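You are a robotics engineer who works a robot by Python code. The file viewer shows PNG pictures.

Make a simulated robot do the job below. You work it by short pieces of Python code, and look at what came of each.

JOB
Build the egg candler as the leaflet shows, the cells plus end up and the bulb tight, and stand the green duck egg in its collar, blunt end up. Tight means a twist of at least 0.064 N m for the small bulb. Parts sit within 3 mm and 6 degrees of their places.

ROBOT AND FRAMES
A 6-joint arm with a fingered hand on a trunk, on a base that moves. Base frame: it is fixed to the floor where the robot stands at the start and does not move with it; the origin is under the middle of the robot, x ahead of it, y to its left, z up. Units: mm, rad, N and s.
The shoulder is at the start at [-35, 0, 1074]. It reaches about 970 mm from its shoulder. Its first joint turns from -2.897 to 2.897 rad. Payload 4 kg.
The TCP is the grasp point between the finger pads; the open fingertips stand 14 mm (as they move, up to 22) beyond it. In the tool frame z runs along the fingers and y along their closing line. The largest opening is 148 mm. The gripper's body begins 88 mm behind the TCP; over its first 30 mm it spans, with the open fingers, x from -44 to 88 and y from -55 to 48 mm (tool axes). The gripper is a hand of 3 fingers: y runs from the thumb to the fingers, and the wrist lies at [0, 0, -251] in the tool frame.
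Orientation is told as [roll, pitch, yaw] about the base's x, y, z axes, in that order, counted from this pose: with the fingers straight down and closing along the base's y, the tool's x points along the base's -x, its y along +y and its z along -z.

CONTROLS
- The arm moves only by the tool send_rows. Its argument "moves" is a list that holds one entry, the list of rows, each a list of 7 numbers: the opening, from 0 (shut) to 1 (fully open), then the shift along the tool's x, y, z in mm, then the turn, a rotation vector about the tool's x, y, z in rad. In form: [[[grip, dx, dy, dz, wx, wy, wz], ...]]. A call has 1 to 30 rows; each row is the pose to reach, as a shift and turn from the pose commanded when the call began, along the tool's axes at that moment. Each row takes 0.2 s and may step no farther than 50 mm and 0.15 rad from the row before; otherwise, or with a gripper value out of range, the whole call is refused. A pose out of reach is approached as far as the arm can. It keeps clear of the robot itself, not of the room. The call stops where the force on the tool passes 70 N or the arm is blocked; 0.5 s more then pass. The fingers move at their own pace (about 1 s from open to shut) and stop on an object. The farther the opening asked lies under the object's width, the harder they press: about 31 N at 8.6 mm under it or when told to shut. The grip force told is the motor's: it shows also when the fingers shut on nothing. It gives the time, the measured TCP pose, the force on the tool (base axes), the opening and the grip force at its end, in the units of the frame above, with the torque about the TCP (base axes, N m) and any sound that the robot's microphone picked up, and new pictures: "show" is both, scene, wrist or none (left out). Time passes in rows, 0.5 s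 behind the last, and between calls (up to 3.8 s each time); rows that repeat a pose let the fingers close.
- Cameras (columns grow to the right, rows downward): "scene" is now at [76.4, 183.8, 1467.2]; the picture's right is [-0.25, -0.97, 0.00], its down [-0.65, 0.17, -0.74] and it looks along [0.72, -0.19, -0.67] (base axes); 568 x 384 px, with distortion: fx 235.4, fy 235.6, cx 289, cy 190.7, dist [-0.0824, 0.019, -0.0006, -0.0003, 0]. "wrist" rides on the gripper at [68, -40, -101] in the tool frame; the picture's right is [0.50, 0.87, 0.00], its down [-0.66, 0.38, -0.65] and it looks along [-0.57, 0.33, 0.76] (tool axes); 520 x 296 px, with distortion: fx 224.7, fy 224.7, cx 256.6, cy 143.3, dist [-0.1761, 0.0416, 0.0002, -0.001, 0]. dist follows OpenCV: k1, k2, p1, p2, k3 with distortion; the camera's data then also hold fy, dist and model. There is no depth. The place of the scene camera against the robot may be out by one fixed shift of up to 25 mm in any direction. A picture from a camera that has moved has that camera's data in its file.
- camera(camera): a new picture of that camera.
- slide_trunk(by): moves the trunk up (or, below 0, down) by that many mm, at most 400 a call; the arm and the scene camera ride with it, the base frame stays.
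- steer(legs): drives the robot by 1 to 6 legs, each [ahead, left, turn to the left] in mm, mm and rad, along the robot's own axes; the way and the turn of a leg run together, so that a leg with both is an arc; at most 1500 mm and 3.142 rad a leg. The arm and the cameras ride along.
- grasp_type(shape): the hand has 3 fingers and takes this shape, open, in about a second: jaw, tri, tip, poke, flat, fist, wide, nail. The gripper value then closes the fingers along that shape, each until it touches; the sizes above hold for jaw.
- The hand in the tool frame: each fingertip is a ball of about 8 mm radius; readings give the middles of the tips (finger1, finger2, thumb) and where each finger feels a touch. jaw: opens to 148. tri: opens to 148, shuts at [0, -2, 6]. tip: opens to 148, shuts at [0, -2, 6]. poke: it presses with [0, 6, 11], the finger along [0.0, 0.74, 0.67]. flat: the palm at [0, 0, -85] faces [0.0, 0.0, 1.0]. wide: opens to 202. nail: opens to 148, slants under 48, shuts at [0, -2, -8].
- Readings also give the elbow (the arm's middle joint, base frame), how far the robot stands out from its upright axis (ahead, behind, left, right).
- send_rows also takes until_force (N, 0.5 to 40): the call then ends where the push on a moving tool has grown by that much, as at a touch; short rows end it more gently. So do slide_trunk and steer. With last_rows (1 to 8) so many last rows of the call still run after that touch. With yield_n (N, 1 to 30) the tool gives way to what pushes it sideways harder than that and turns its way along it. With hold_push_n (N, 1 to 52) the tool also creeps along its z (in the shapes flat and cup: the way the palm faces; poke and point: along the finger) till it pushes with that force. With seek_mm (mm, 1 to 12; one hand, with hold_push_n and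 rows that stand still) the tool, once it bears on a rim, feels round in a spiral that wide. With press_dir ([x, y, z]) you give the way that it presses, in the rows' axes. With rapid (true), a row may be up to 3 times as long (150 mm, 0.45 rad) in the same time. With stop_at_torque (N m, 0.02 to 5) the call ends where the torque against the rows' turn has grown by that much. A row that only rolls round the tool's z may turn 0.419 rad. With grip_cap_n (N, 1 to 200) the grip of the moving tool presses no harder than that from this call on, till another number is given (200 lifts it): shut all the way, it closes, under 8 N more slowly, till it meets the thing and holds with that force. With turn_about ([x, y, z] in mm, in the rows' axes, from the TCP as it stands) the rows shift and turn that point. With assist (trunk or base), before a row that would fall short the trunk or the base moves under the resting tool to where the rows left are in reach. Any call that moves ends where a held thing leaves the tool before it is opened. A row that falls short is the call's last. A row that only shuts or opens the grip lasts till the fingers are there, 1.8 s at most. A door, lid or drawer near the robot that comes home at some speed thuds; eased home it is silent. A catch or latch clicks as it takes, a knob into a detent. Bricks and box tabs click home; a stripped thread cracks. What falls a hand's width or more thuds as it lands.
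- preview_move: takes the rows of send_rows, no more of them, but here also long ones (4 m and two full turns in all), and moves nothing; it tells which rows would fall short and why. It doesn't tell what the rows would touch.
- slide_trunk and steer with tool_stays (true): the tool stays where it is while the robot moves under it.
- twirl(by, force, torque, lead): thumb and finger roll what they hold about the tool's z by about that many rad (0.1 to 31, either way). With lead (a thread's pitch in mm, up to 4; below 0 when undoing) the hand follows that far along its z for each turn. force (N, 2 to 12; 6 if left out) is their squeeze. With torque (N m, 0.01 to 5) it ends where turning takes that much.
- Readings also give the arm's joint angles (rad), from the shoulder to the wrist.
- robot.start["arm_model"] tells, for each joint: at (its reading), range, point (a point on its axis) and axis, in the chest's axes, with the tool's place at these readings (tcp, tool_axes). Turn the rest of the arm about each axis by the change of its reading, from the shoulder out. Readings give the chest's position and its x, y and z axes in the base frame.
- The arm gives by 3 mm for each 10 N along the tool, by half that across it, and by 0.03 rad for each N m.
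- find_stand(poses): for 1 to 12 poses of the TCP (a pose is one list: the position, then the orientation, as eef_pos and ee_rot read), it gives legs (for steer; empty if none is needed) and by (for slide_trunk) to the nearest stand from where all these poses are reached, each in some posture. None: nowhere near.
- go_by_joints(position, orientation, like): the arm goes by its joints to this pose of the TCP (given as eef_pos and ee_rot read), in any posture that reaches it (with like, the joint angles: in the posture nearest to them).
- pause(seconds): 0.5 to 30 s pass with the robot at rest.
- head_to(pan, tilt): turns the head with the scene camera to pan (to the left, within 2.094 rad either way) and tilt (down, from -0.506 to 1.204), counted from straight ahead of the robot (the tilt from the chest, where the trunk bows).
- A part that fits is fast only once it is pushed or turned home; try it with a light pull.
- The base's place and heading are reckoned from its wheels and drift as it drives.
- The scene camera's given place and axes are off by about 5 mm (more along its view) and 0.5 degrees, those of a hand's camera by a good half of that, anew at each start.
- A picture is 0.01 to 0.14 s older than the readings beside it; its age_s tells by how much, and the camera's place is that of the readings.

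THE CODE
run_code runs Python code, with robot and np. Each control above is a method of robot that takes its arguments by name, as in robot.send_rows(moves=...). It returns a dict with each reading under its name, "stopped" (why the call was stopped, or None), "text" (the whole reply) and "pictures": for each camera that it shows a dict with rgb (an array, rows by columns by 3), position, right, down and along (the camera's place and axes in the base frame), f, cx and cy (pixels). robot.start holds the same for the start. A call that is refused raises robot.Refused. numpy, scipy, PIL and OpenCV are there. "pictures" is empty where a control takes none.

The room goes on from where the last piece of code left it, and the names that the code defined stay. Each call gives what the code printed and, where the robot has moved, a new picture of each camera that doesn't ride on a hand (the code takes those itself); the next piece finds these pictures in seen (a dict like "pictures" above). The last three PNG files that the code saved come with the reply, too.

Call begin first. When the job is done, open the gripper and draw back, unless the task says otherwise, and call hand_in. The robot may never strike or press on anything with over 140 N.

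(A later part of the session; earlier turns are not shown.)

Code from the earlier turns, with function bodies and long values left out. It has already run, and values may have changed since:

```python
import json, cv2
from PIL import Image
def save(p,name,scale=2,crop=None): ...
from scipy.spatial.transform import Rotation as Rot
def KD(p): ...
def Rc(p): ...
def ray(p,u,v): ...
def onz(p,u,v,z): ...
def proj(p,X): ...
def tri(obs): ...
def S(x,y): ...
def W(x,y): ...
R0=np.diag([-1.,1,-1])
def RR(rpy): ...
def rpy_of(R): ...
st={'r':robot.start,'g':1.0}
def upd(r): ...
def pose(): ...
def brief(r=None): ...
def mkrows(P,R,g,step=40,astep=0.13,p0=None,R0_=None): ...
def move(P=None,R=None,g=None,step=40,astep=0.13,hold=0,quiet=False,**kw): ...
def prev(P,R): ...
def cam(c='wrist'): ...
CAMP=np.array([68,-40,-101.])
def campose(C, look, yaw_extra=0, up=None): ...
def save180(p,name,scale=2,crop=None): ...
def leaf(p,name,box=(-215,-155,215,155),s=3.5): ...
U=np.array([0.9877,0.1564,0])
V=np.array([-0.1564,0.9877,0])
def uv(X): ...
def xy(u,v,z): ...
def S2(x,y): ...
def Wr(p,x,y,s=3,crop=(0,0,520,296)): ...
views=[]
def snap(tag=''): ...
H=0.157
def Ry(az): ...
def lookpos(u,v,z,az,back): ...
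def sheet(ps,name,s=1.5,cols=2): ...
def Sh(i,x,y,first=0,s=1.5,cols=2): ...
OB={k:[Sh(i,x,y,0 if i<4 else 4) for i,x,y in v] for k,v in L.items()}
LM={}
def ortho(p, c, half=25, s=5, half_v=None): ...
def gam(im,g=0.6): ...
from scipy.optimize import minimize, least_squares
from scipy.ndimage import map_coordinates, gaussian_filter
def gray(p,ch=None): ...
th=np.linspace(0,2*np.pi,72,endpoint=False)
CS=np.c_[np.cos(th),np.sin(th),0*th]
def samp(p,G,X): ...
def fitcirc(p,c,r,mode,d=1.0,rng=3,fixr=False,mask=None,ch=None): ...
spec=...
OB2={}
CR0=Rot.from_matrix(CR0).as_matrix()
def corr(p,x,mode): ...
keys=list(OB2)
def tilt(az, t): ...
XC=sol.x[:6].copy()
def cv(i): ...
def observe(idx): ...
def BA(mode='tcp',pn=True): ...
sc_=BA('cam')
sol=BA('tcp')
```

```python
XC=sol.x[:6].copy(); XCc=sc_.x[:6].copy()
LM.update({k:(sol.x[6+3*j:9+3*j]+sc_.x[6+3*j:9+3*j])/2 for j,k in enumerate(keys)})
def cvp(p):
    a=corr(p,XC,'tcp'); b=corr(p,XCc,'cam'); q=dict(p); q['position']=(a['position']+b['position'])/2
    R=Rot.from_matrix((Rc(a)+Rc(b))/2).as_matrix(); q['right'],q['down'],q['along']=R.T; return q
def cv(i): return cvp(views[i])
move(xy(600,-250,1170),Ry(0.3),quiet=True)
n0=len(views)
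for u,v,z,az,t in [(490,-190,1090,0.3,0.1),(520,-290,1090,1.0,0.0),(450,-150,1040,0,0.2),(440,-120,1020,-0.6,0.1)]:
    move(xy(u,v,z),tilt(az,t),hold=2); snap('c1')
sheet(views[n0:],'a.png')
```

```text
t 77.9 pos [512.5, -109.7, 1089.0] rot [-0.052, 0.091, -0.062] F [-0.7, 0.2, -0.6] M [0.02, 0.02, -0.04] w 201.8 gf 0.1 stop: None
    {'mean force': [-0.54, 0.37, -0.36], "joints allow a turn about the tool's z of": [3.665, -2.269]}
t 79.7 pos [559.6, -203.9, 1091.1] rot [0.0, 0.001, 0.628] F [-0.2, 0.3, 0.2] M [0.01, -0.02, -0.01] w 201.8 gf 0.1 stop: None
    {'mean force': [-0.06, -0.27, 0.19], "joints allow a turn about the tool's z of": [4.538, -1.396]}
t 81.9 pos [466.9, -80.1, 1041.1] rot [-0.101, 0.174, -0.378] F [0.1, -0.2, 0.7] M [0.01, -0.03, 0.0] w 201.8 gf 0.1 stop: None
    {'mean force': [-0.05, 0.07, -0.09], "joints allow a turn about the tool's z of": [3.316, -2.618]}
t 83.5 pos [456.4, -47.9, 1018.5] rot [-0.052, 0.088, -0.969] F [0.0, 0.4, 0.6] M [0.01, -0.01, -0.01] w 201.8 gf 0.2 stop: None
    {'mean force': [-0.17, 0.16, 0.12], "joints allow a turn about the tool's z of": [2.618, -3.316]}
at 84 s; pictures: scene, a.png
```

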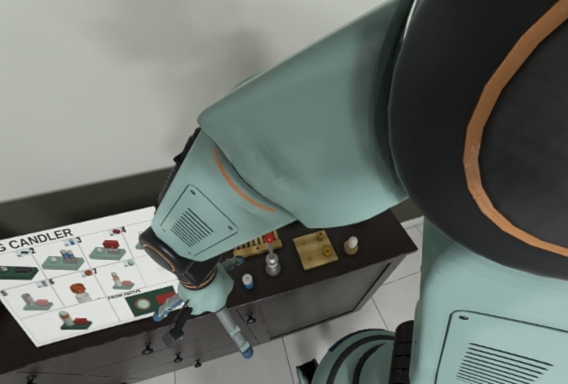

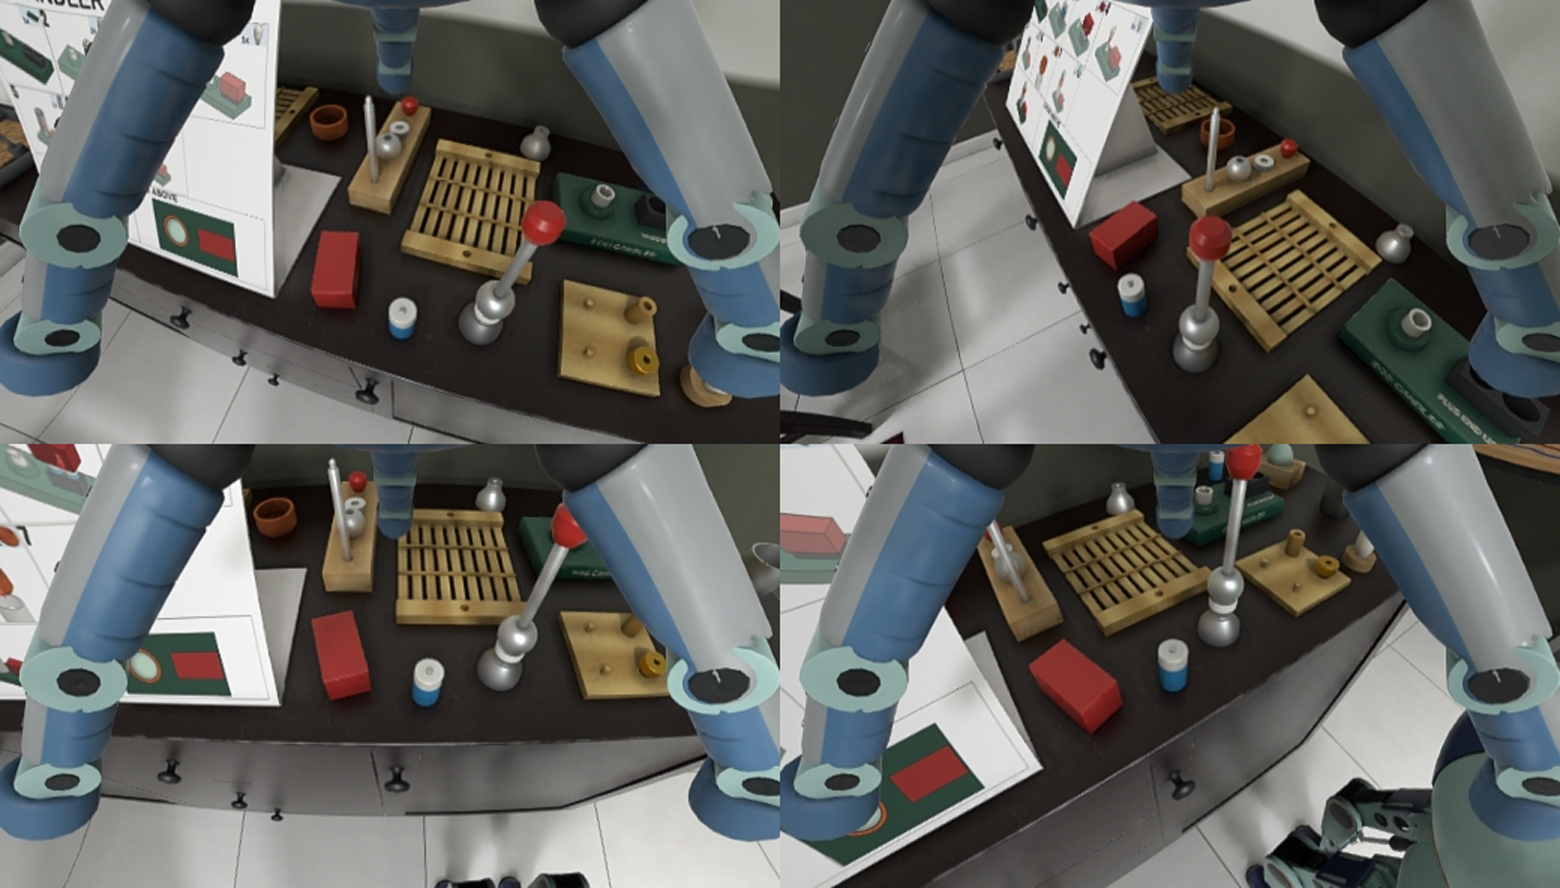

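```python
def T(*obs): 
    X,e=tri([(cv(i),a,b) for i,a,b in obs]); return uv(X),e
def B2(i,x,y): return Sh(i,x,y,12,2.5,1)
c=14
print('cell1',T(Sh(14,402,309,c),Sh(15,1131,284,c),Sh(16,428,669,c),Sh(17,1172,649,c),B2(12,659,580),B2(13,353,1403)))
print('pole top',T(Sh(14,547,217,c),Sh(15,1211,231,c),B2(12,837,545)))
print('rod top',T(Sh(14,368,98,c),Sh(15,1215,109,c),Sh(16,332,460,c),B2(12,510,294),B2(13,526,1138)))
print('leaflet bottom',T(Sh(14,275,297,c),Sh(15,1075,227,c),Sh(16,279,706,c),Sh(17,1042,769,c),B2(12,472,591),B2(13,340,1230)))
print('leaflet top', uv(onz(cv(12),*B2(12,293,246)[1:],1115)), uv(onz(cv(11),*Sh(11,935,735,8)[1:],1115)))
print('collar',T(Sh(14,328,116,c),Sh(16,274,511,c),B2(12,429,242),B2(13,638,1057),Sh(11,937,670,8)))
print('cover A',T(Sh(14,321,232,c),Sh(16,312,618,c),B2(12,504,484),B2(13,415,1224)))
print('cover B',T(Sh(14,359,233,c),Sh(16,352,612,c),B2(12,561,472),B2(13,445,1268)))
print('cover C',T(Sh(14,352,291,c),Sh(16,369,675,c),B2(12,583,573),B2(13,362,1327)))
print('cover D',T(Sh(14,311,289,c),Sh(16,324,683,c),B2(12,524,586),B2(13,333,1278)))
def hullpts(q,step=2.0):
    h=cv2.convexHull(q.astype(np.float32))[:,0,:].astype(float); cen=h.mean(0); h=np.vstack([h,h[:1]])
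    seg=np.diff(h,axis=0); l=np.linalg.norm(seg,axis=1); cl=np.r_[0,np.cumsum(l)]
    s=np.arange(0,cl[-1],step); j=np.clip(np.searchsorted(cl,s,side='right')-1,0,len(l)-1)
    t=seg[j]/np.maximum(l[j,None],1e-9); pts=h[j]+t*(s-cl[j])[:,None]; n=np.c_[t[:,1],-t[:,0]]
    n*=np.sign(((pts-cen)*n).sum(1))[:,None]; return pts,n
def edges(p,pts,n,w=3,thr=0.035,g=0.7):
    im=(p['rgb']/255.)**g; ts=np.arange(-w-1,w+1.01,0.25)
    q=pts[:,None,:]+ts[None,:,None]*n[:,None,:]
    pr=np.stack([map_coordinates(im[...,k],[q[...,1],q[...,0]],order=3,mode='nearest') for k in range(3)],-1)
    gr=np.linalg.norm(pr[:,4:]-pr[:,:-4],axis=-1); tt=ts[2:-2]
    gr=gaussian_filter(gr,(0,1)); k=gr.argmax(1); m=gr.max(1)
    ok=(m>thr)&(k>1)&(k<len(tt)-2)&(pts[:,0]>2)&(pts[:,0]<517)&(pts[:,1]>2)&(pts[:,1]<293)
    kk=np.clip(k,1,len(tt)-2); ii=np.arange(len(k)); a,b,c_=gr[ii,kk-1],gr[ii,kk],gr[ii,kk+1]
    off=tt[kk]+0.25*np.clip(0.5*(a-c_)/np.minimum(a-2*b+c_,-1e-9),-1,1)
    return pts+off[:,None]*n,ok,m
def fitshape(model,x0,ps,free=None,ws=(4,3,2,1.5),name=None,keep=None,sc=6,thr=0.035,pad=12):
    x=np.array(x0,float); free=list(range(len(x))) if free is None else free
    for w_ in ws:
        data=[]
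        for p in ps:
            pts,n=hullpts(proj(p,model(x))); e,ok,m=edges(p,pts,n,w_,thr)
            if keep is not None: ok&=keep(p,pts,n,x)
            data.append((e[ok],n[ok],np.sqrt(np.minimum(m[ok],0.25)/0.25)))
        def res(y):
            z=x.copy(); z[free]=y; X=model(z)
            return np.concatenate([((n@proj(p,X).T).max(1)-(n*e).sum(1))*m for p,(e,n,m) in zip(ps,data) if len(e)])
        s=least_squares(res,x[free],loss='cauchy',f_scale=0.4,diff_step=None,x_scale='jac',max_nfev=20); x[free]=s.x
    print('fit',x,'med res',np.median(np.abs(s.fun)).round(2),len(s.fun))
    if name: overlay(model(x),ps,name,data,sc,pad)
    return x
def overlay(X,ps,name,data=None,sc=6,pad=12,size=380,cols=4):
    tiles=[]
    for j,p in enumerate(ps):
        q=proj(p,X); cen=(q.max(0)+q.min(0))/2; half=(q.max(0)-q.min(0)).max()/2+pad; s=size/(2*half)
        M=np.array([[-s,0,size/2+s*cen[0]],[0,-s,size/2+s*cen[1]]]); im=cv2.warpAffine(gam(p['rgb'],0.75),M,(size,size),flags=cv2.INTER_CUBIC)
        pts,n=hullpts(q,6/s)
        for a in pts@M[:,:2].T+M[:,2]: cv2.circle(im,tuple(np.round(a).astype(int)),1,(255,255,0),-1)
        tiles.append(im)
    while len(tiles)%cols and len(tiles)>cols: tiles.append(tiles[0]*0)
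    Image.fromarray(np.vstack([np.hstack(tiles[i:i+cols]) for i in range(0,len(tiles),cols)])).save(name)
def rev(u,v,prof): return np.vstack([xy(u,v,z)+CS*r for r,z in prof])
cyl=lambda x: rev(x[0],x[1],[(x[2],x[3]),(x[2],x[4])])
c1=fitshape(cyl,[539,-187,12.7,851,899],[cv(i) for i in (12,13,14,15,16,17)],name='a.png')
c2=fitshape(cyl,[872,-504,12.7,851,899],[cv(i) for i in (1,2,3,4,5,6,9,10)],name='b.png')
```

```text
cell1 (array([ 537.29, -181.99,  900.95]), [0.9, 0.6, 0.8, 0.0, 0.5, 0.9])
pole top (array([ 563.47, -261.12, 1042.95]), [0.5, 0.4, 0.3])
rod top (array([ 702.21,  -94.34, 1001.69]), [1.4, 1.4, 1.2, 0.8, 1.8])
leaflet bottom (array([523.17, -37.34, 854.71]), [0.7, 1.9, 0.8, 0.9, 1.6, 1.3])
leaflet top [ 675.8   -35.06 1115.  ] [ 685.79 -183.63 1115.  ]
collar (array([806.77,  17.09, 880.74]), [2.6, 0.6, 0.6, 1.6, 2.3])
cover A (array([600.66, -69.79, 892.51]), [2.3, 1.3, 2.1, 2.1])
cover B (array([ 613.  , -109.2 ,  887.71]), [0.9, 0.4, 0.8, 0.7])
cover C (array([ 542.97, -128.22,  884.29]), [3.7, 1.6, 2.7, 2.7])
cover D (array([530.99, -88.38, 890.33]), [2.0, 1.3, 2.1, 2.3])
fit [ 536.45 -182.2    12.98  854.28  900.58] med res 0.17 227
fit [ 872.81 -504.64   13.07  853.    899.19] med res 0.12 364
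at 84 s; pictures: a.png, b.png
```

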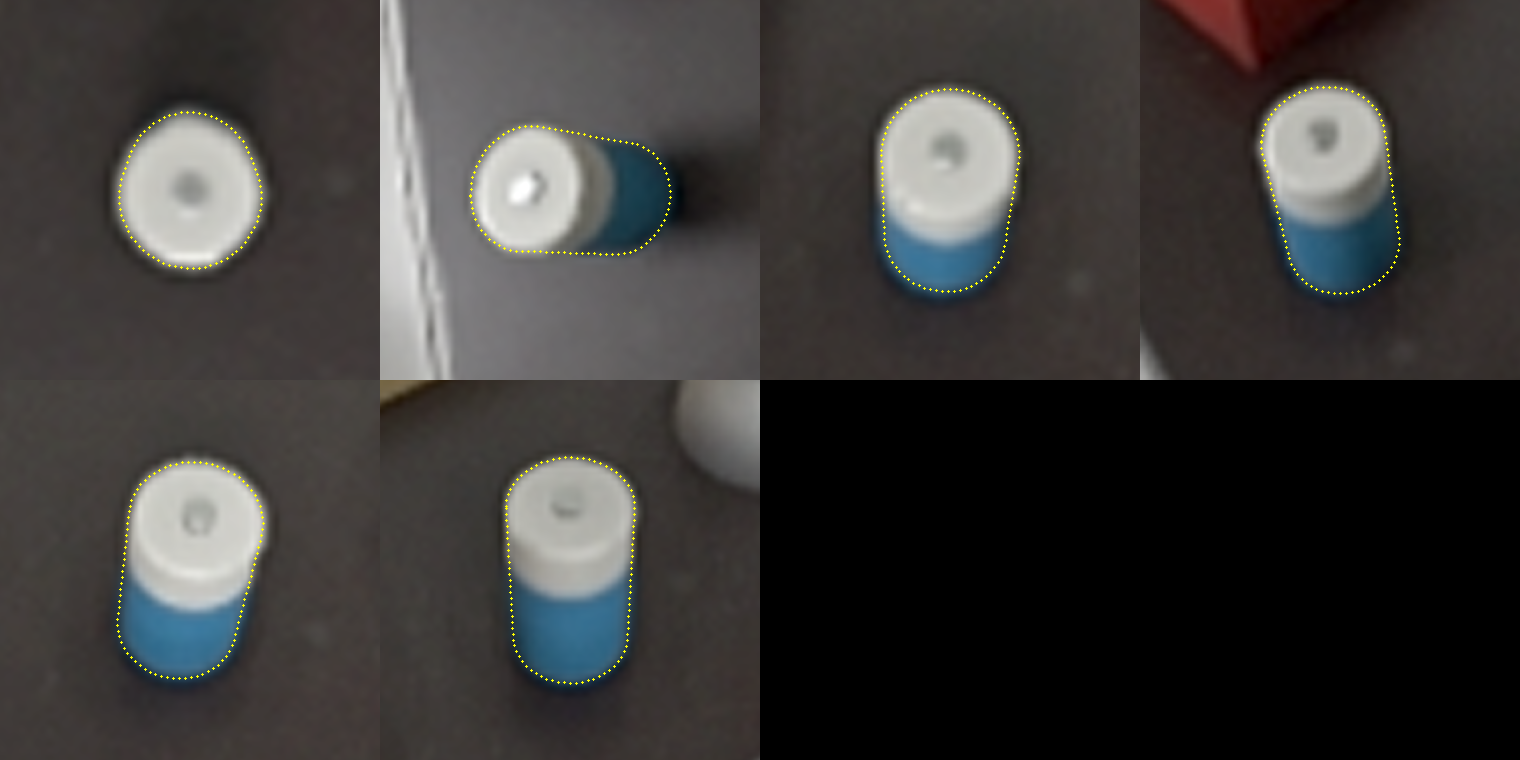

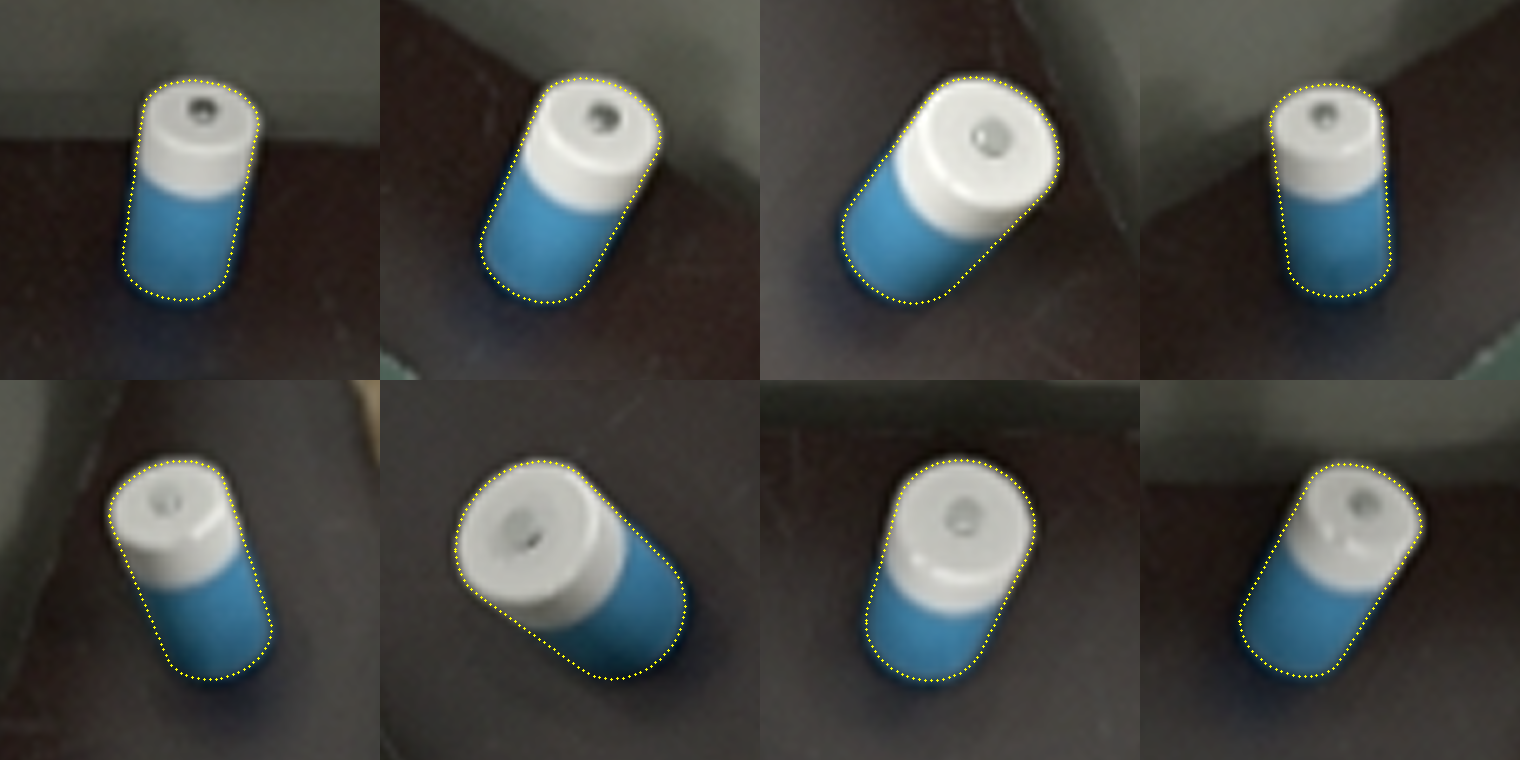

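```python
move(xy(450,-150,1150),Ry(0),quiet=True)
move(xy(640,-560,1100),Ry(0))
r=upd(robot.grasp_type(shape='tri')); st['g']=1
def grip(g,n=1,**kw):
    st['g']=g; return upd(robot.send_rows(moves=[[[float(g),0,0,0,0,0,0]]*n],**kw))
FT={}
for sh in ('tri','tip','jaw'):
    upd(robot.grasp_type(shape=sh))
    for g in (0.6,0.45,0.35,0.27,0.18,0.1):
        r=grip(g,3); f=np.array(r['fingertips']); FT[sh,g]=f; print(sh,g,r['width'],r['fingertips'],'cen',f.mean(0))
upd(robot.grasp_type(shape='tri')); grip(0.3,2)
upd(robot.head_to(pan=-0.5,tilt=0.6)); s=cam('scene'); save(s,'a.png',3); save180(cam(),'b.png',2)
```

```text
t 88.2 pos [720.5, -452.4, 1101.1] rot [0.002, 0.003, -0.365] F [0.2, -0.2, 0.2] M [0.03, 0.0, 0.03] w 201.8 gf 0.0 stop: None
    {"joints allow a turn about the tool's z of": [4.363, -1.571]}
tri 0.6 88.8 [[45.2, 26.4, 5.8], [-45.2, 26.1, 6.8], [0.3, -51.6, 6.9]] cen [0.1 0.3 6.5]
tri 0.45 66.0 [[35.9, 19.7, 6.2], [-36.0, 21.3, 5.0], [0.3, -41.4, 6.5]] cen [ 0.07 -0.13  5.9 ]
tri 0.35 51.5 [[29.1, 16.9, 6.0], [-29.4, 16.7, 6.3], [-0.1, -34.0, 5.7]] cen [-0.13 -0.13  6.  ]
tri 0.27 39.9 [[24.5, 14.0, 5.8], [-23.9, 13.8, 6.5], [-0.1, -27.8, 5.9]] cen [0.17 0.   6.07]
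tri 0.18 26.5 [[17.5, 9.8, 6.4], [-16.9, 8.7, 5.3], [0.1, -21.3, 5.4]] cen [ 0.23 -0.93  5.7 ]
tri 0.1 13.4 [[12.1, 6.8, 5.7], [-12.1, 7.5, 5.7], [-0.7, -14.8, 6.3]] cen [-0.23 -0.17  5.9 ]
tip 0.6 88.8 [[44.1, 26.2, 5.8], [-45.4, 26.3, 5.9], [0.2, -52.8, 6.4]] cen [-0.37 -0.1   6.03]
tip 0.45 66.3 [[34.5, 21.3, 6.0], [-35.1, 20.9, 6.6], [-0.1, -41.1, 6.4]] cen [-0.23  0.37  6.33]
tip 0.35 50.0 [[28.6, 16.9, 5.3], [-29.5, 17.2, 6.0], [0.1, -34.1, 6.2]] cen [-0.27 -0.    5.83]
tip 0.27 39.2 [[23.6, 12.7, 5.9], [-22.9, 13.6, 6.2], [1.0, -27.7, 5.2]] cen [ 0.57 -0.47  5.77]
tip 0.18 26.3 [[18.5, 11.1, 6.2], [-18.0, 11.4, 5.7], [0.2, -20.6, 6.7]] cen [0.23 0.63 6.2 ]
tip 0.1 14.9 [[12.7, 7.5, 6.1], [-13.6, 7.9, 5.9], [-0.1, -16.2, 5.9]] cen [-0.33 -0.27  5.97]
jaw 0.6 89.6 [[45.2, 25.9, 5.8], [-45.2, 26.9, 5.7], [-0.2, -53.8, 5.7]] cen [-0.07 -0.33  5.73]
jaw 0.45 66.2 [[36.1, 21.7, 6.1], [-34.5, 21.0, 6.1], [-0.2, -40.7, 5.9]] cen [0.47 0.67 6.03]
jaw 0.35 52.1 [[29.3, 17.4, 5.9], [-29.2, 17.9, 6.2], [-0.6, -32.2, 6.5]] cen [-0.17  1.03  6.2 ]
jaw 0.27 39.3 [[22.4, 12.8, 5.9], [-22.5, 14.0, 6.5], [0.0, -27.7, 5.5]] cen [-0.03 -0.3   5.97]
jaw 0.18 26.9 [[18.5, 10.8, 5.1], [-18.7, 9.7, 5.8], [0.5, -20.7, 5.9]] cen [ 0.1  -0.07  5.6 ]
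jaw 0.1 13.6 [[13.9, 6.4, 6.0], [-12.9, 6.4, 6.2], [0.2, -15.1, 5.8]] cen [ 0.4  -0.77  6.  ]
at 123 s; pictures: scene, a.png, b.png
```

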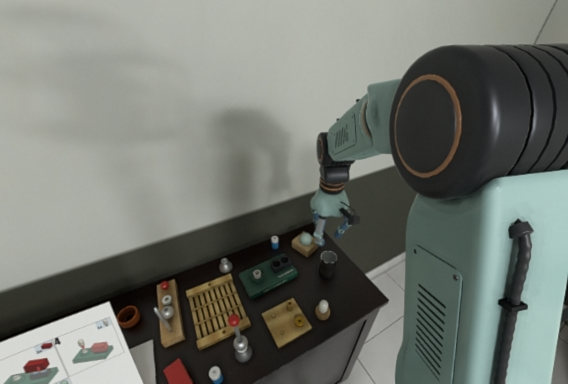

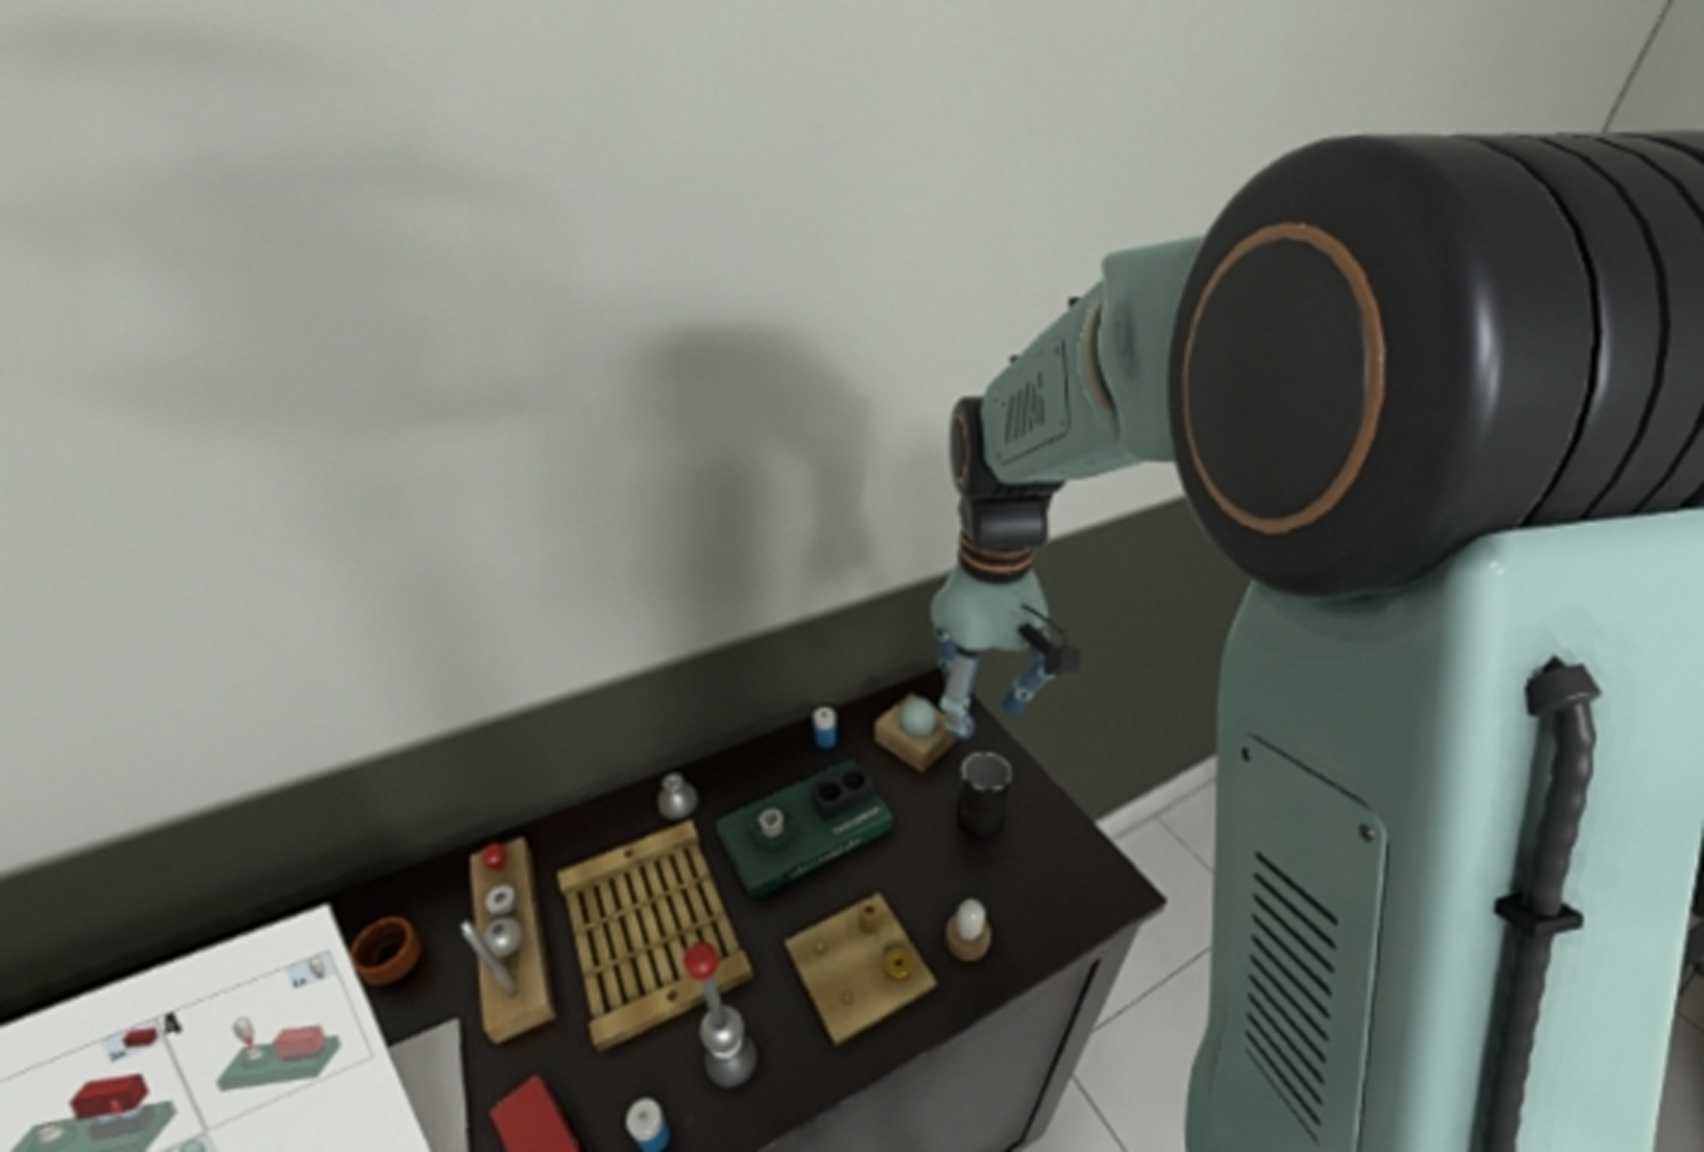

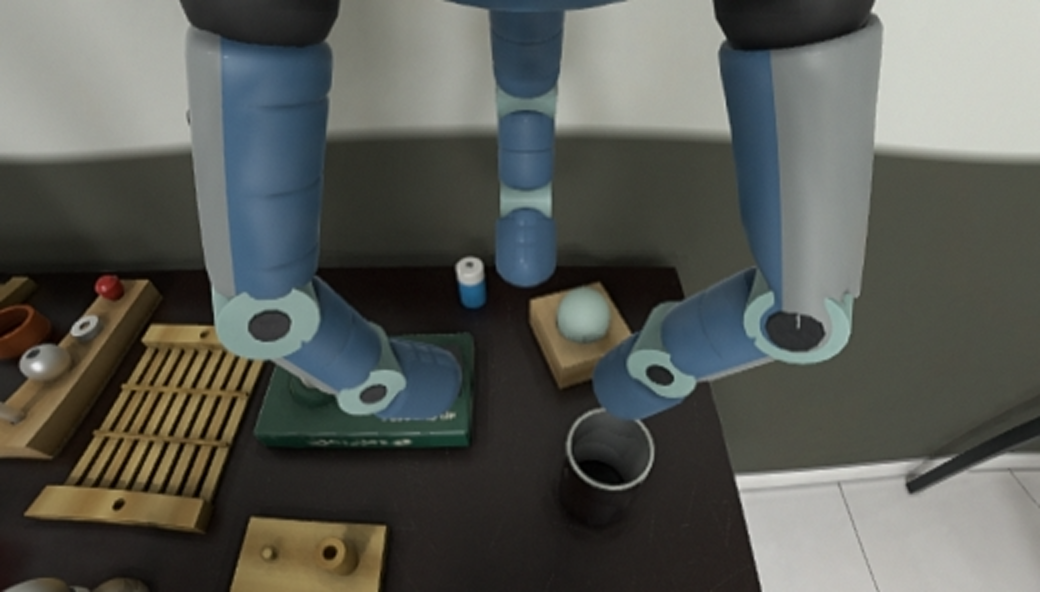

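```python
p=cvp(snap('hand'))
def toolray(p,a,b):
    o,d=ray(p,a,b); return p['R'].T@(o-p['tcp']),p['R'].T@d
for nm,ang,pts in [('left',30,[(268,325),(375,392),(430,378)]),('right',270,[(797,327),(660,373),(628,383)])]:
    for ang in (30,270):
        e=np.array([np.cos(np.radians(ang)),np.sin(np.radians(ang)),0]); n=np.array([-e[1],e[0],0])
        for (x,y),off in zip(pts,(8,8,0)):
            o,d=toolray(p,*Wr(p,x,y,2)[1:]); s_=np.sign(o@n); t=(s_*off-o@n)/(d@n); X=o+t*d
            if t>0: print(nm,ang,round(X@e,1),round(X[2],1))
for i,pts in [(1,[(1100,172),(1400,182)]),(10,[(450,671),(600,673)]),(5,[(1046,165),(1005,290)])]:
    for x,y in pts: print(uv(onz(cv(i),*Sh(i,x,y,i//4*4)[1:],852)))
```

```text
left 30 56.0 -43.6
left 30 44.6 -12.1
left 30 30.5 4.1
left 270 -182.2 107.8
left 270 -86.9 103.2
left 270 -48.9 68.5
right 30 -209.5 125.8
right 30 -63.1 64.5
right 30 -54.2 76.7
right 270 57.3 -44.3
right 270 38.9 -16.2
right 270 32.1 5.1
[ 921.87 -351.27  852.  ]
[ 911.88 -733.42  852.  ]
[ 923.97 -397.01  852.  ]
[ 921.58 -590.47  852.  ]
[ 928.93 -634.69  852.  ]
[ 922.52 -440.08  852.  ]
at 123 s; pictures: none, as the robot has not moved
```

```python
A_=[];b_=[]
for i,pts in [(0,[(270,98),(510,99)]),(1,[(1060,38),(1290,40)]),(8,[(270,81),(510,83)]),(9,[(1060,18),(1290,20)]),(10,[(270,551),(510,552)]),(11,[(1060,527),(1290,529)]),(4,[(230,110),(310,70)])]:
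    p=cv(i)
    for x,y in pts:
        _,a,b=Sh(i,x,y,i//4*4); a=int(round(a)); G=gaussian_filter(gray(p),1.0)[:,a]; b0=int(round(b)); seg=np.gradient(G)[b0-7:b0+8]; k=np.argmax(seg); ww=np.clip(seg-seg.max()*.4,0,None); bb=b0-7+(ww*np.arange(15)).sum()/ww.sum()
        o,d=ray(p,a,bb); o=uv(o);d=uv(d); n=np.array([-d[2],d[0]]);n/=np.linalg.norm(n); A_.append(n); b_.append(n@o[[0,2]])
A_=np.array(A_);b_=np.array(b_); x=np.linalg.lstsq(A_,b_,rcond=None)[0]; print(x,A_@x-b_)
```

```text
[948.26 997.67] [ 4.32  8.22 -3.38 -3.59 -2.32 -2.68 -1.23 -1.67 -1.98 -1.82 -0.42 -0.31  5.3   1.41]
at 123 s; pictures: none, as the robot has not moved
```

```python
def Rz(azdeg): return Ry(np.radians(azdeg))
def state():
    P,Rn=pose(); w=Rot.from_matrix(Rn@R0.T).as_euler('xyz'); r=st['r']
    tl=np.array([Rn[:,2]@U,Rn[:,2]@V])*1000
    print('uvz',uv(P),'az %.1f'%np.degrees(w[2]-H+0.5236),'tilt mrad',tl.round(0),'F',uv(r.get('mean force',r['wrist_force'])),'M',uv(r['moment']),'w',r['width'],'gf',r['gripper_force'],'stop',r['stopped'],
      {k:v for k,v in r.items() if k not in robot.start and k not in('text','pictures','mean force') and not k.startswith('joints allow')})
def go(u,v,z,az,fine=False,**kw):
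    R=Rz(az) if np.isscalar(az) else az
    r=move(xy(u,v,z),R,quiet=True,hold=kw.pop('hold',2),**kw)
    if fine and not r['stopped']:
        for _ in range(2):
            P,Rn=pose(); e=np.linalg.norm(xy(u,v,z)-P); a=Rot.from_matrix(Rn.T@R).magnitude()
            if e<0.8 and a<0.005: break
            r=move(xy(u,v,z),R,quiet=True,hold=2)
    state(); return r
grip(0.29,2)
go(536.5,-182.2,1100,-11)
go(536.5,-182.2,1000,-11,step=20)
save(upd(robot.head_to(pan=-0.1,tilt=0.95))['pictures']['scene'],'a.png',2)
save180(snap('c1'),'b.png',2)
```

```text
uvz [ 537.19 -181.75 1096.9 ] az -10.9 tilt mrad [-0. -6.] F [-0.31  0.86 -0.26] M [-0.02  0.01 -0.02] w 42.4 gf 0.2 stop None {}
uvz [ 537.03 -182.13 1000.7 ] az -11.2 tilt mrad [1. 3.] F [ 0.23  0.3  -0.24] M [0.   0.   0.03] w 42.4 gf 0.0 stop None {}
at 129 s; pictures: scene, a.png, b.png
```

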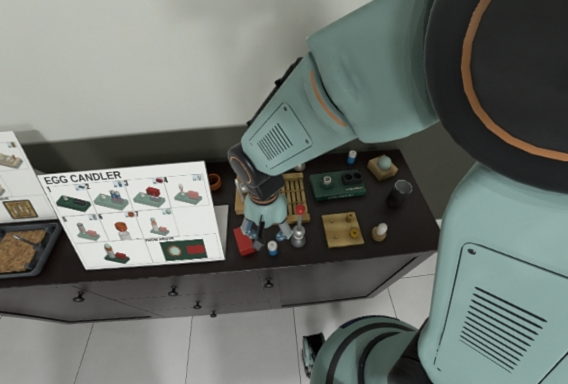

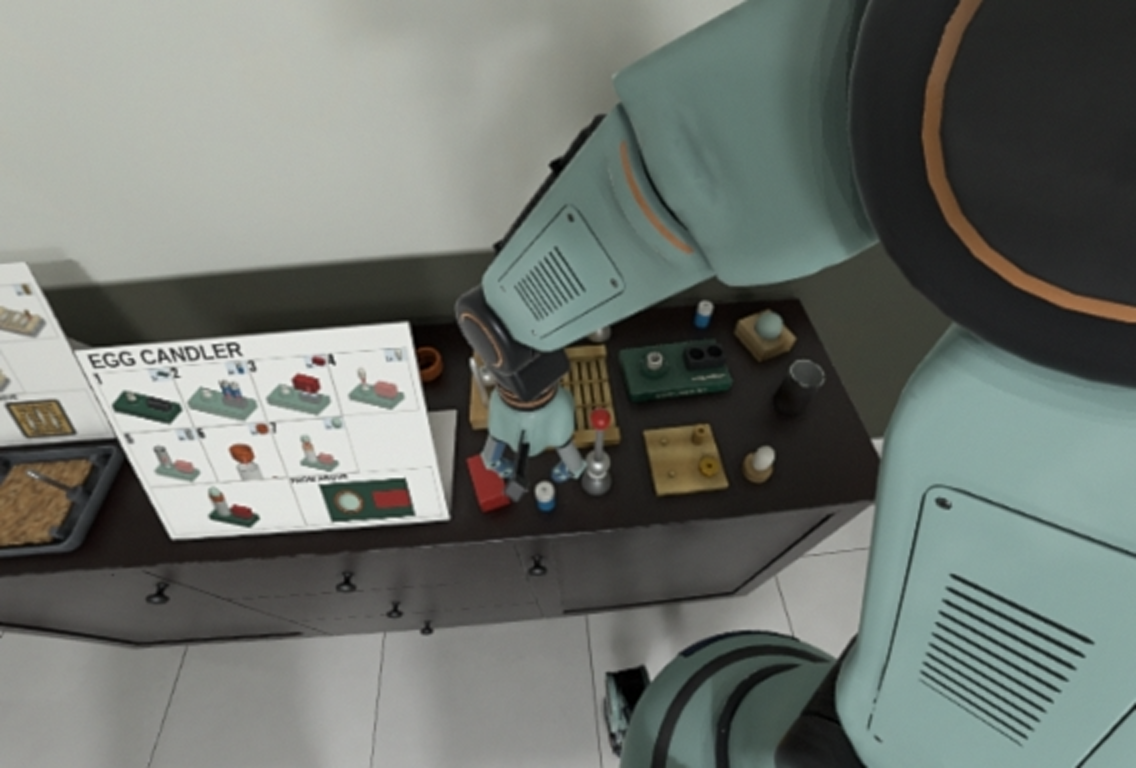

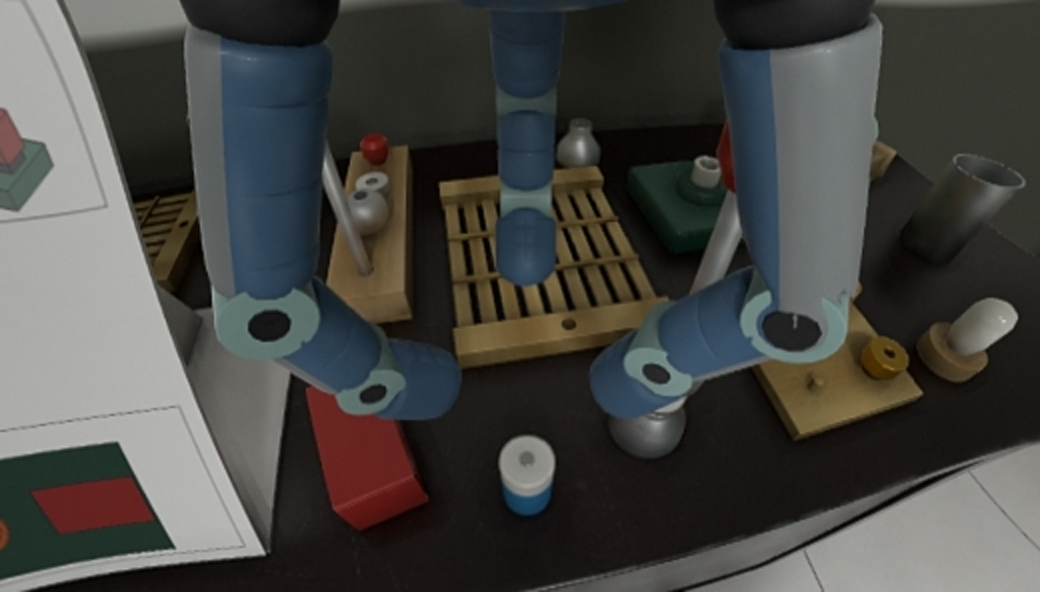

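```python
go(536.5,-182.2,935,-11,step=15,until_force=3,fine=True)
p=cvp(snap('c1'))
x=fitshape(cyl,c1,[p,cv(-2)],free=[0,1],name='a.png',pad=40)
upd(robot.pause(seconds=1.0)); state()
upd(robot.pause(seconds=1.0)); state()
```

```text
uvz [ 536.78 -182.4   934.9 ] az -11.2 tilt mrad [-1. -2.] F [-0.33  0.09 -0.04] M [-0.02  0.   -0.01] w 42.4 gf 0.0 stop None {}
fit [ 535.62 -181.66   12.98  854.28  900.58] med res 0.33 130
uvz [ 536.68 -182.38  934.9 ] az -11.2 tilt mrad [-1. -2.] F [ 0.21 -0.    0.11] M [ 0.01 -0.02  0.01] w 42.4 gf 0.1 stop None {}
uvz [ 536.67 -182.48  934.9 ] az -11.2 tilt mrad [-1. -2.] F [-0.15  0.13 -0.08] M [-0.03 -0.02  0.02] w 42.4 gf 0.0 stop None {}
at 135 s; pictures: scene, a.png
```

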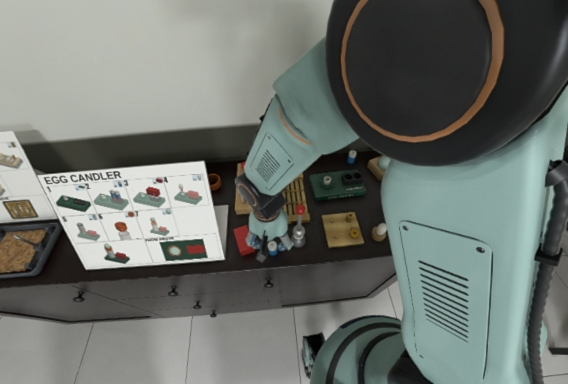

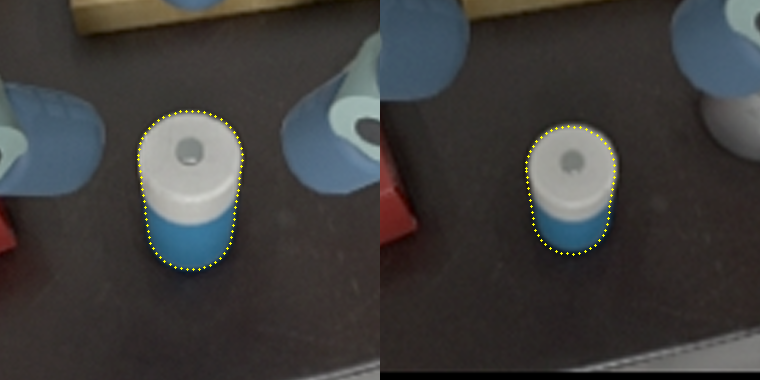

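```python
go(536.1,-182.0,898.5,-11,step=10,until_force=3,fine=True)
a=snap('c1')
r=grip(0,3,grip_cap_n=5); state(); 
r=grip(0,3,grip_cap_n=15); state(); print(r['text'])
b=snap('c1held')
P,_=pose(); u,v,z=uv(P); go(u,v,z+25,-11,step=8)
c=snap('c1held'); sheet([a,b,c],'a.png')
```

```text
uvz [ 535.63 -182.01  898.7 ] az -10.8 tilt mrad [-0.  1.] F [-0.41  0.3   0.33] M [-0.   -0.01  0.03] w 42.4 gf 0.0 stop None {}
uvz [ 535.61 -182.11  898.9 ] az -10.8 tilt mrad [-0.  1.] F [0.11 0.04 0.23] M [ 0.01 -0.    0.02] w 20.0 gf 3.9 stop None {'touch': [[9.1, 7.0, 6.0], [-13.2, 7.4, 5.7], [-1.0, -11.0, 6.2]]}
uvz [ 535.61 -182.11  898.9 ] az -10.8 tilt mrad [-0.  1.] F [-0.11 -0.11  0.3 ] M [ 0.01 -0.   -0.01] w 21.1 gf 13.5 stop None {'touch': [[9.2, 6.0, 6.3], [-12.8, 8.2, 4.9], [-1.2, -11.5, 5.6]]}
time_s: 140.5
eef_pos: [557.5, -96.1, 898.9]
ee_rot: [0.001, 0.001, -0.555]
wrist_force: [0.8, 0.5, 0.0]
mean force: [-0.09, -0.13, 0.3]
moment: [0.01, 0.0, -0.01]
width: 21.1
gripper_force: 13.5
shape: tri
fingertips: [[14.7, 8.2, 5.1], [-18.3, 10.2, 4.4], [-0.3, -15.4, 5.5]]
touch: [[9.2, 6.0, 6.3], [-12.8, 8.2, 4.9], [-1.2, -11.5, 5.6]]
joint angles: [-0.611, 0.485, 0.0, 2.213, -0.131, 0.374, -0.122]
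elbow: [449.2, -221.7, 1456.9]
joints allow a turn about the tool's z of: [3.142, -2.793]
trunk travel left (down, up): [-307.0, 10.0]
robot x, y, heading: [287.7, -369.5, 0.165]
stands out: [372.0, 260.0, 341.0, 260.0]
chest position: [247.4, -374.4, 1163.2]
chest axes: [[0.9831, 0.1613, -0.0863], [-0.1619, 0.9868, 0.0], [0.0851, 0.014, 0.9963]]
head pan, tilt: [-0.101, 0.949]
uvz [ 535.43 -181.37  923.4 ] az -11.3 tilt mrad [-0.  3.] F [-0.27  0.19 -0.25] M [-0.02  0.   -0.01] w 21.4 gf 14.5 stop None {'touch': [[10.2, 5.7, 5.0], [-13.3, 6.1, 4.2], [-0.3, -10.4, 5.3]]}
at 142 s; pictures: scene, a.png
```

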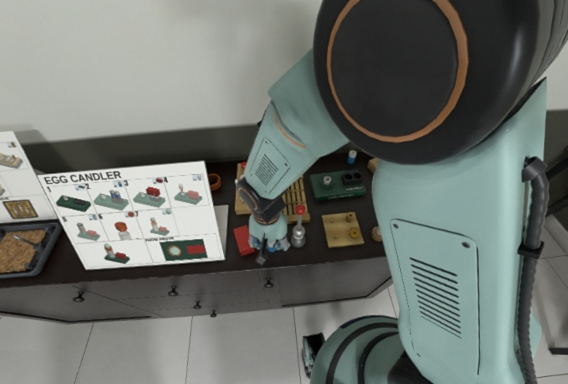

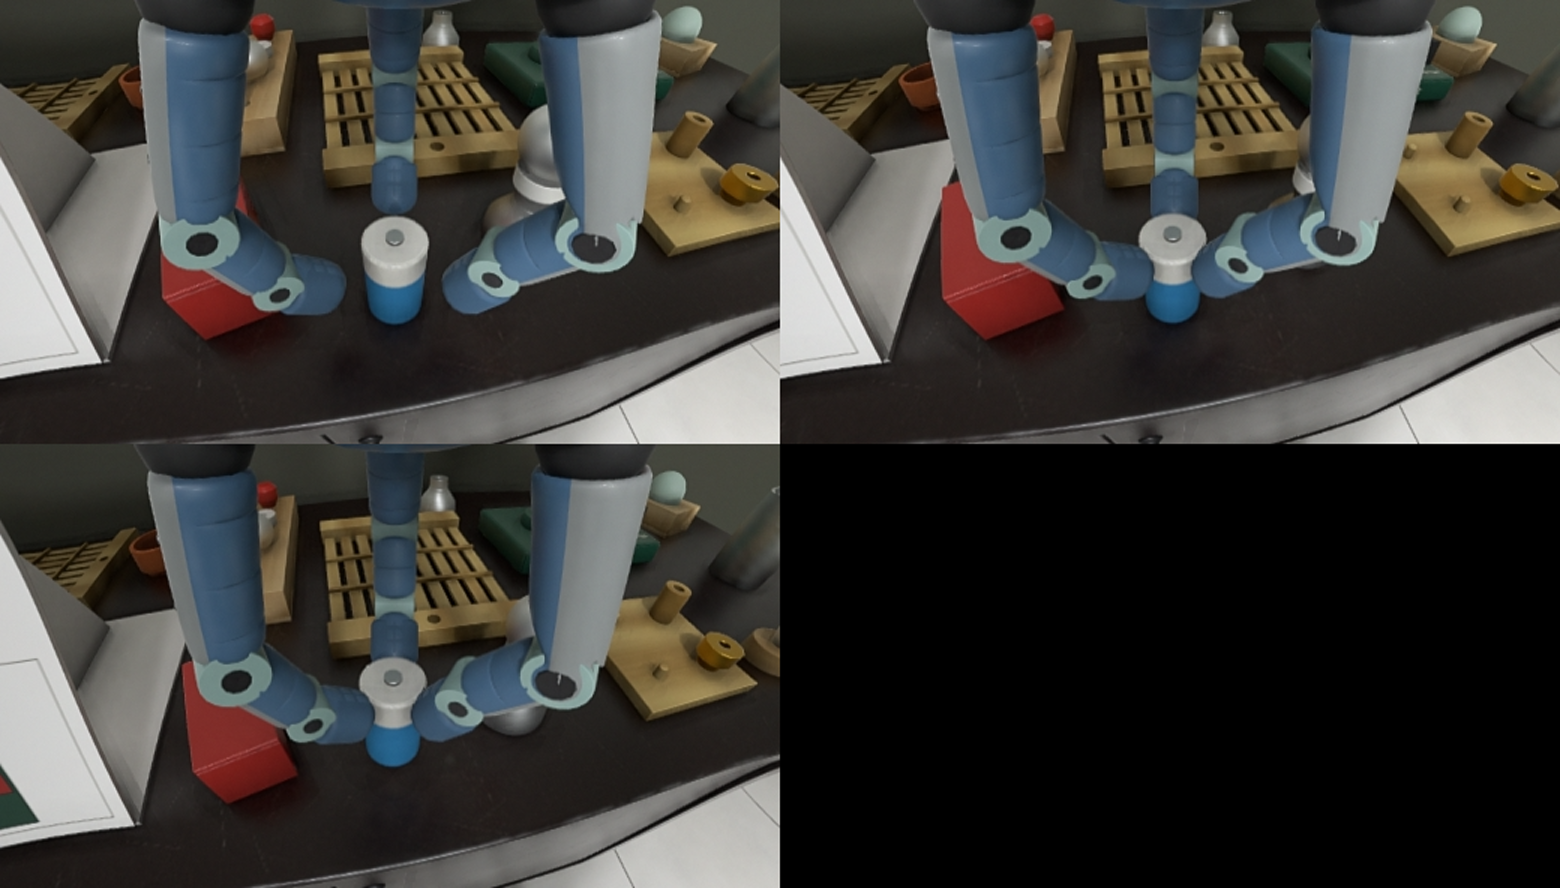

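```python
def toolcam(p):
    q=dict(p); q['position']=CAMP+XC[:3]; R=CR0@Rot.from_rotvec(XC[3:6]).as_matrix(); q['right'],q['down'],q['along']=R.T; return q
def revt(x,prof):
    # x: top centre (x,y,z), slopes sx,sy ; prof: (r, depth below top) in tool frame
    ax=np.array([x[3],x[4],1.]);ax/=np.linalg.norm(ax); e1=np.cross([0,1,0],ax);e1/=np.linalg.norm(e1);e2=np.cross(ax,e1)
    return np.vstack([np.array(x[:3])+ax*d+r*(CS[:,:1]*e1+CS[:,1:2]*e2) for r,d in prof])
def isfinger(p):
    return None
cellm=lambda x: revt(x,[(x[5]-1.2,0),(x[5],1.2),(x[5],x[6]-1),(x[5]-1,x[6])])
xa=fitshape(cellm,[0,0,-2,0,0,12.7,47],[toolcam(a)],free=[0,1,2,5,6],name='a.png',pad=20)
def keepc(p,pts,n,x):
    t=proj(p,[x[:3]])[0]; dy=t[1]-pts[:,1]  # picture rows grow towards the hand
    return (dy<8)|(dy>41)
go(u,v,1090,-11,step=25)
go(757.0,-456.5,1090,-11); go(757.0,-456.5,985,-11)
d=snap('c1held')
for q in (b,c,d):
    xc=fitshape(cellm,xa,[toolcam(q)],free=[0,1,3,4],keep=keepc,name='b.png',pad=20); print(' bottom',xc[:2]+xc[3:5]*xc[6])
save180(d,'c.png',2)
```

```text
fit [-43.26  24.66  59.11   0.     0.    20.73  76.  ] med res 0.09 96
uvz [ 535.39 -182.89 1091.8 ] az -10.9 tilt mrad [ 2. -5.] F [-0.02 -0.53 -0.79] M [0.01 0.04 0.01] w 21.3 gf 15.0 stop None {'touch': [[10.1, 5.9, 5.9], [-12.5, 7.2, 5.0], [-1.5, -11.5, 5.2]]}
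uvz [ 757.69 -455.51 1087.6 ] az -11.4 tilt mrad [-2.  1.] F [ 0.28 -0.61 -0.71] M [-0.   -0.01  0.02] w 20.7 gf 14.8 stop None {'touch': [[10.6, 6.2, 5.5], [-13.3, 8.3, 5.1], [-0.7, -11.3, 5.2]]}
uvz [ 754.02 -457.56  985.4 ] az -10.7 tilt mrad [ 2. -1.] F [ 0.49 -0.18 -1.1 ] M [ 0.02  0.03 -0.02] w 20.7 gf 15.2 stop None {'touch': [[10.1, 6.3, 5.3], [-13.2, 8.4, 5.4], [-1.4, -10.8, 5.5]]}
fit [-45.18  27.56  59.11   0.03  -0.02  20.73  76.  ] med res 0.09 64
 bottom [-42.96  26.39]
fit [-45.71  27.49  59.11   0.03  -0.01  20.73  76.  ] med res 0.1 64
 bottom [-43.14  26.57]
fit [-45.32  27.92  59.11   0.03  -0.01  20.73  76.  ] med res 0.08 65
 bottom [-43.23  27.18]
at 147 s; pictures: scene, a.png, b.png, c.png
```

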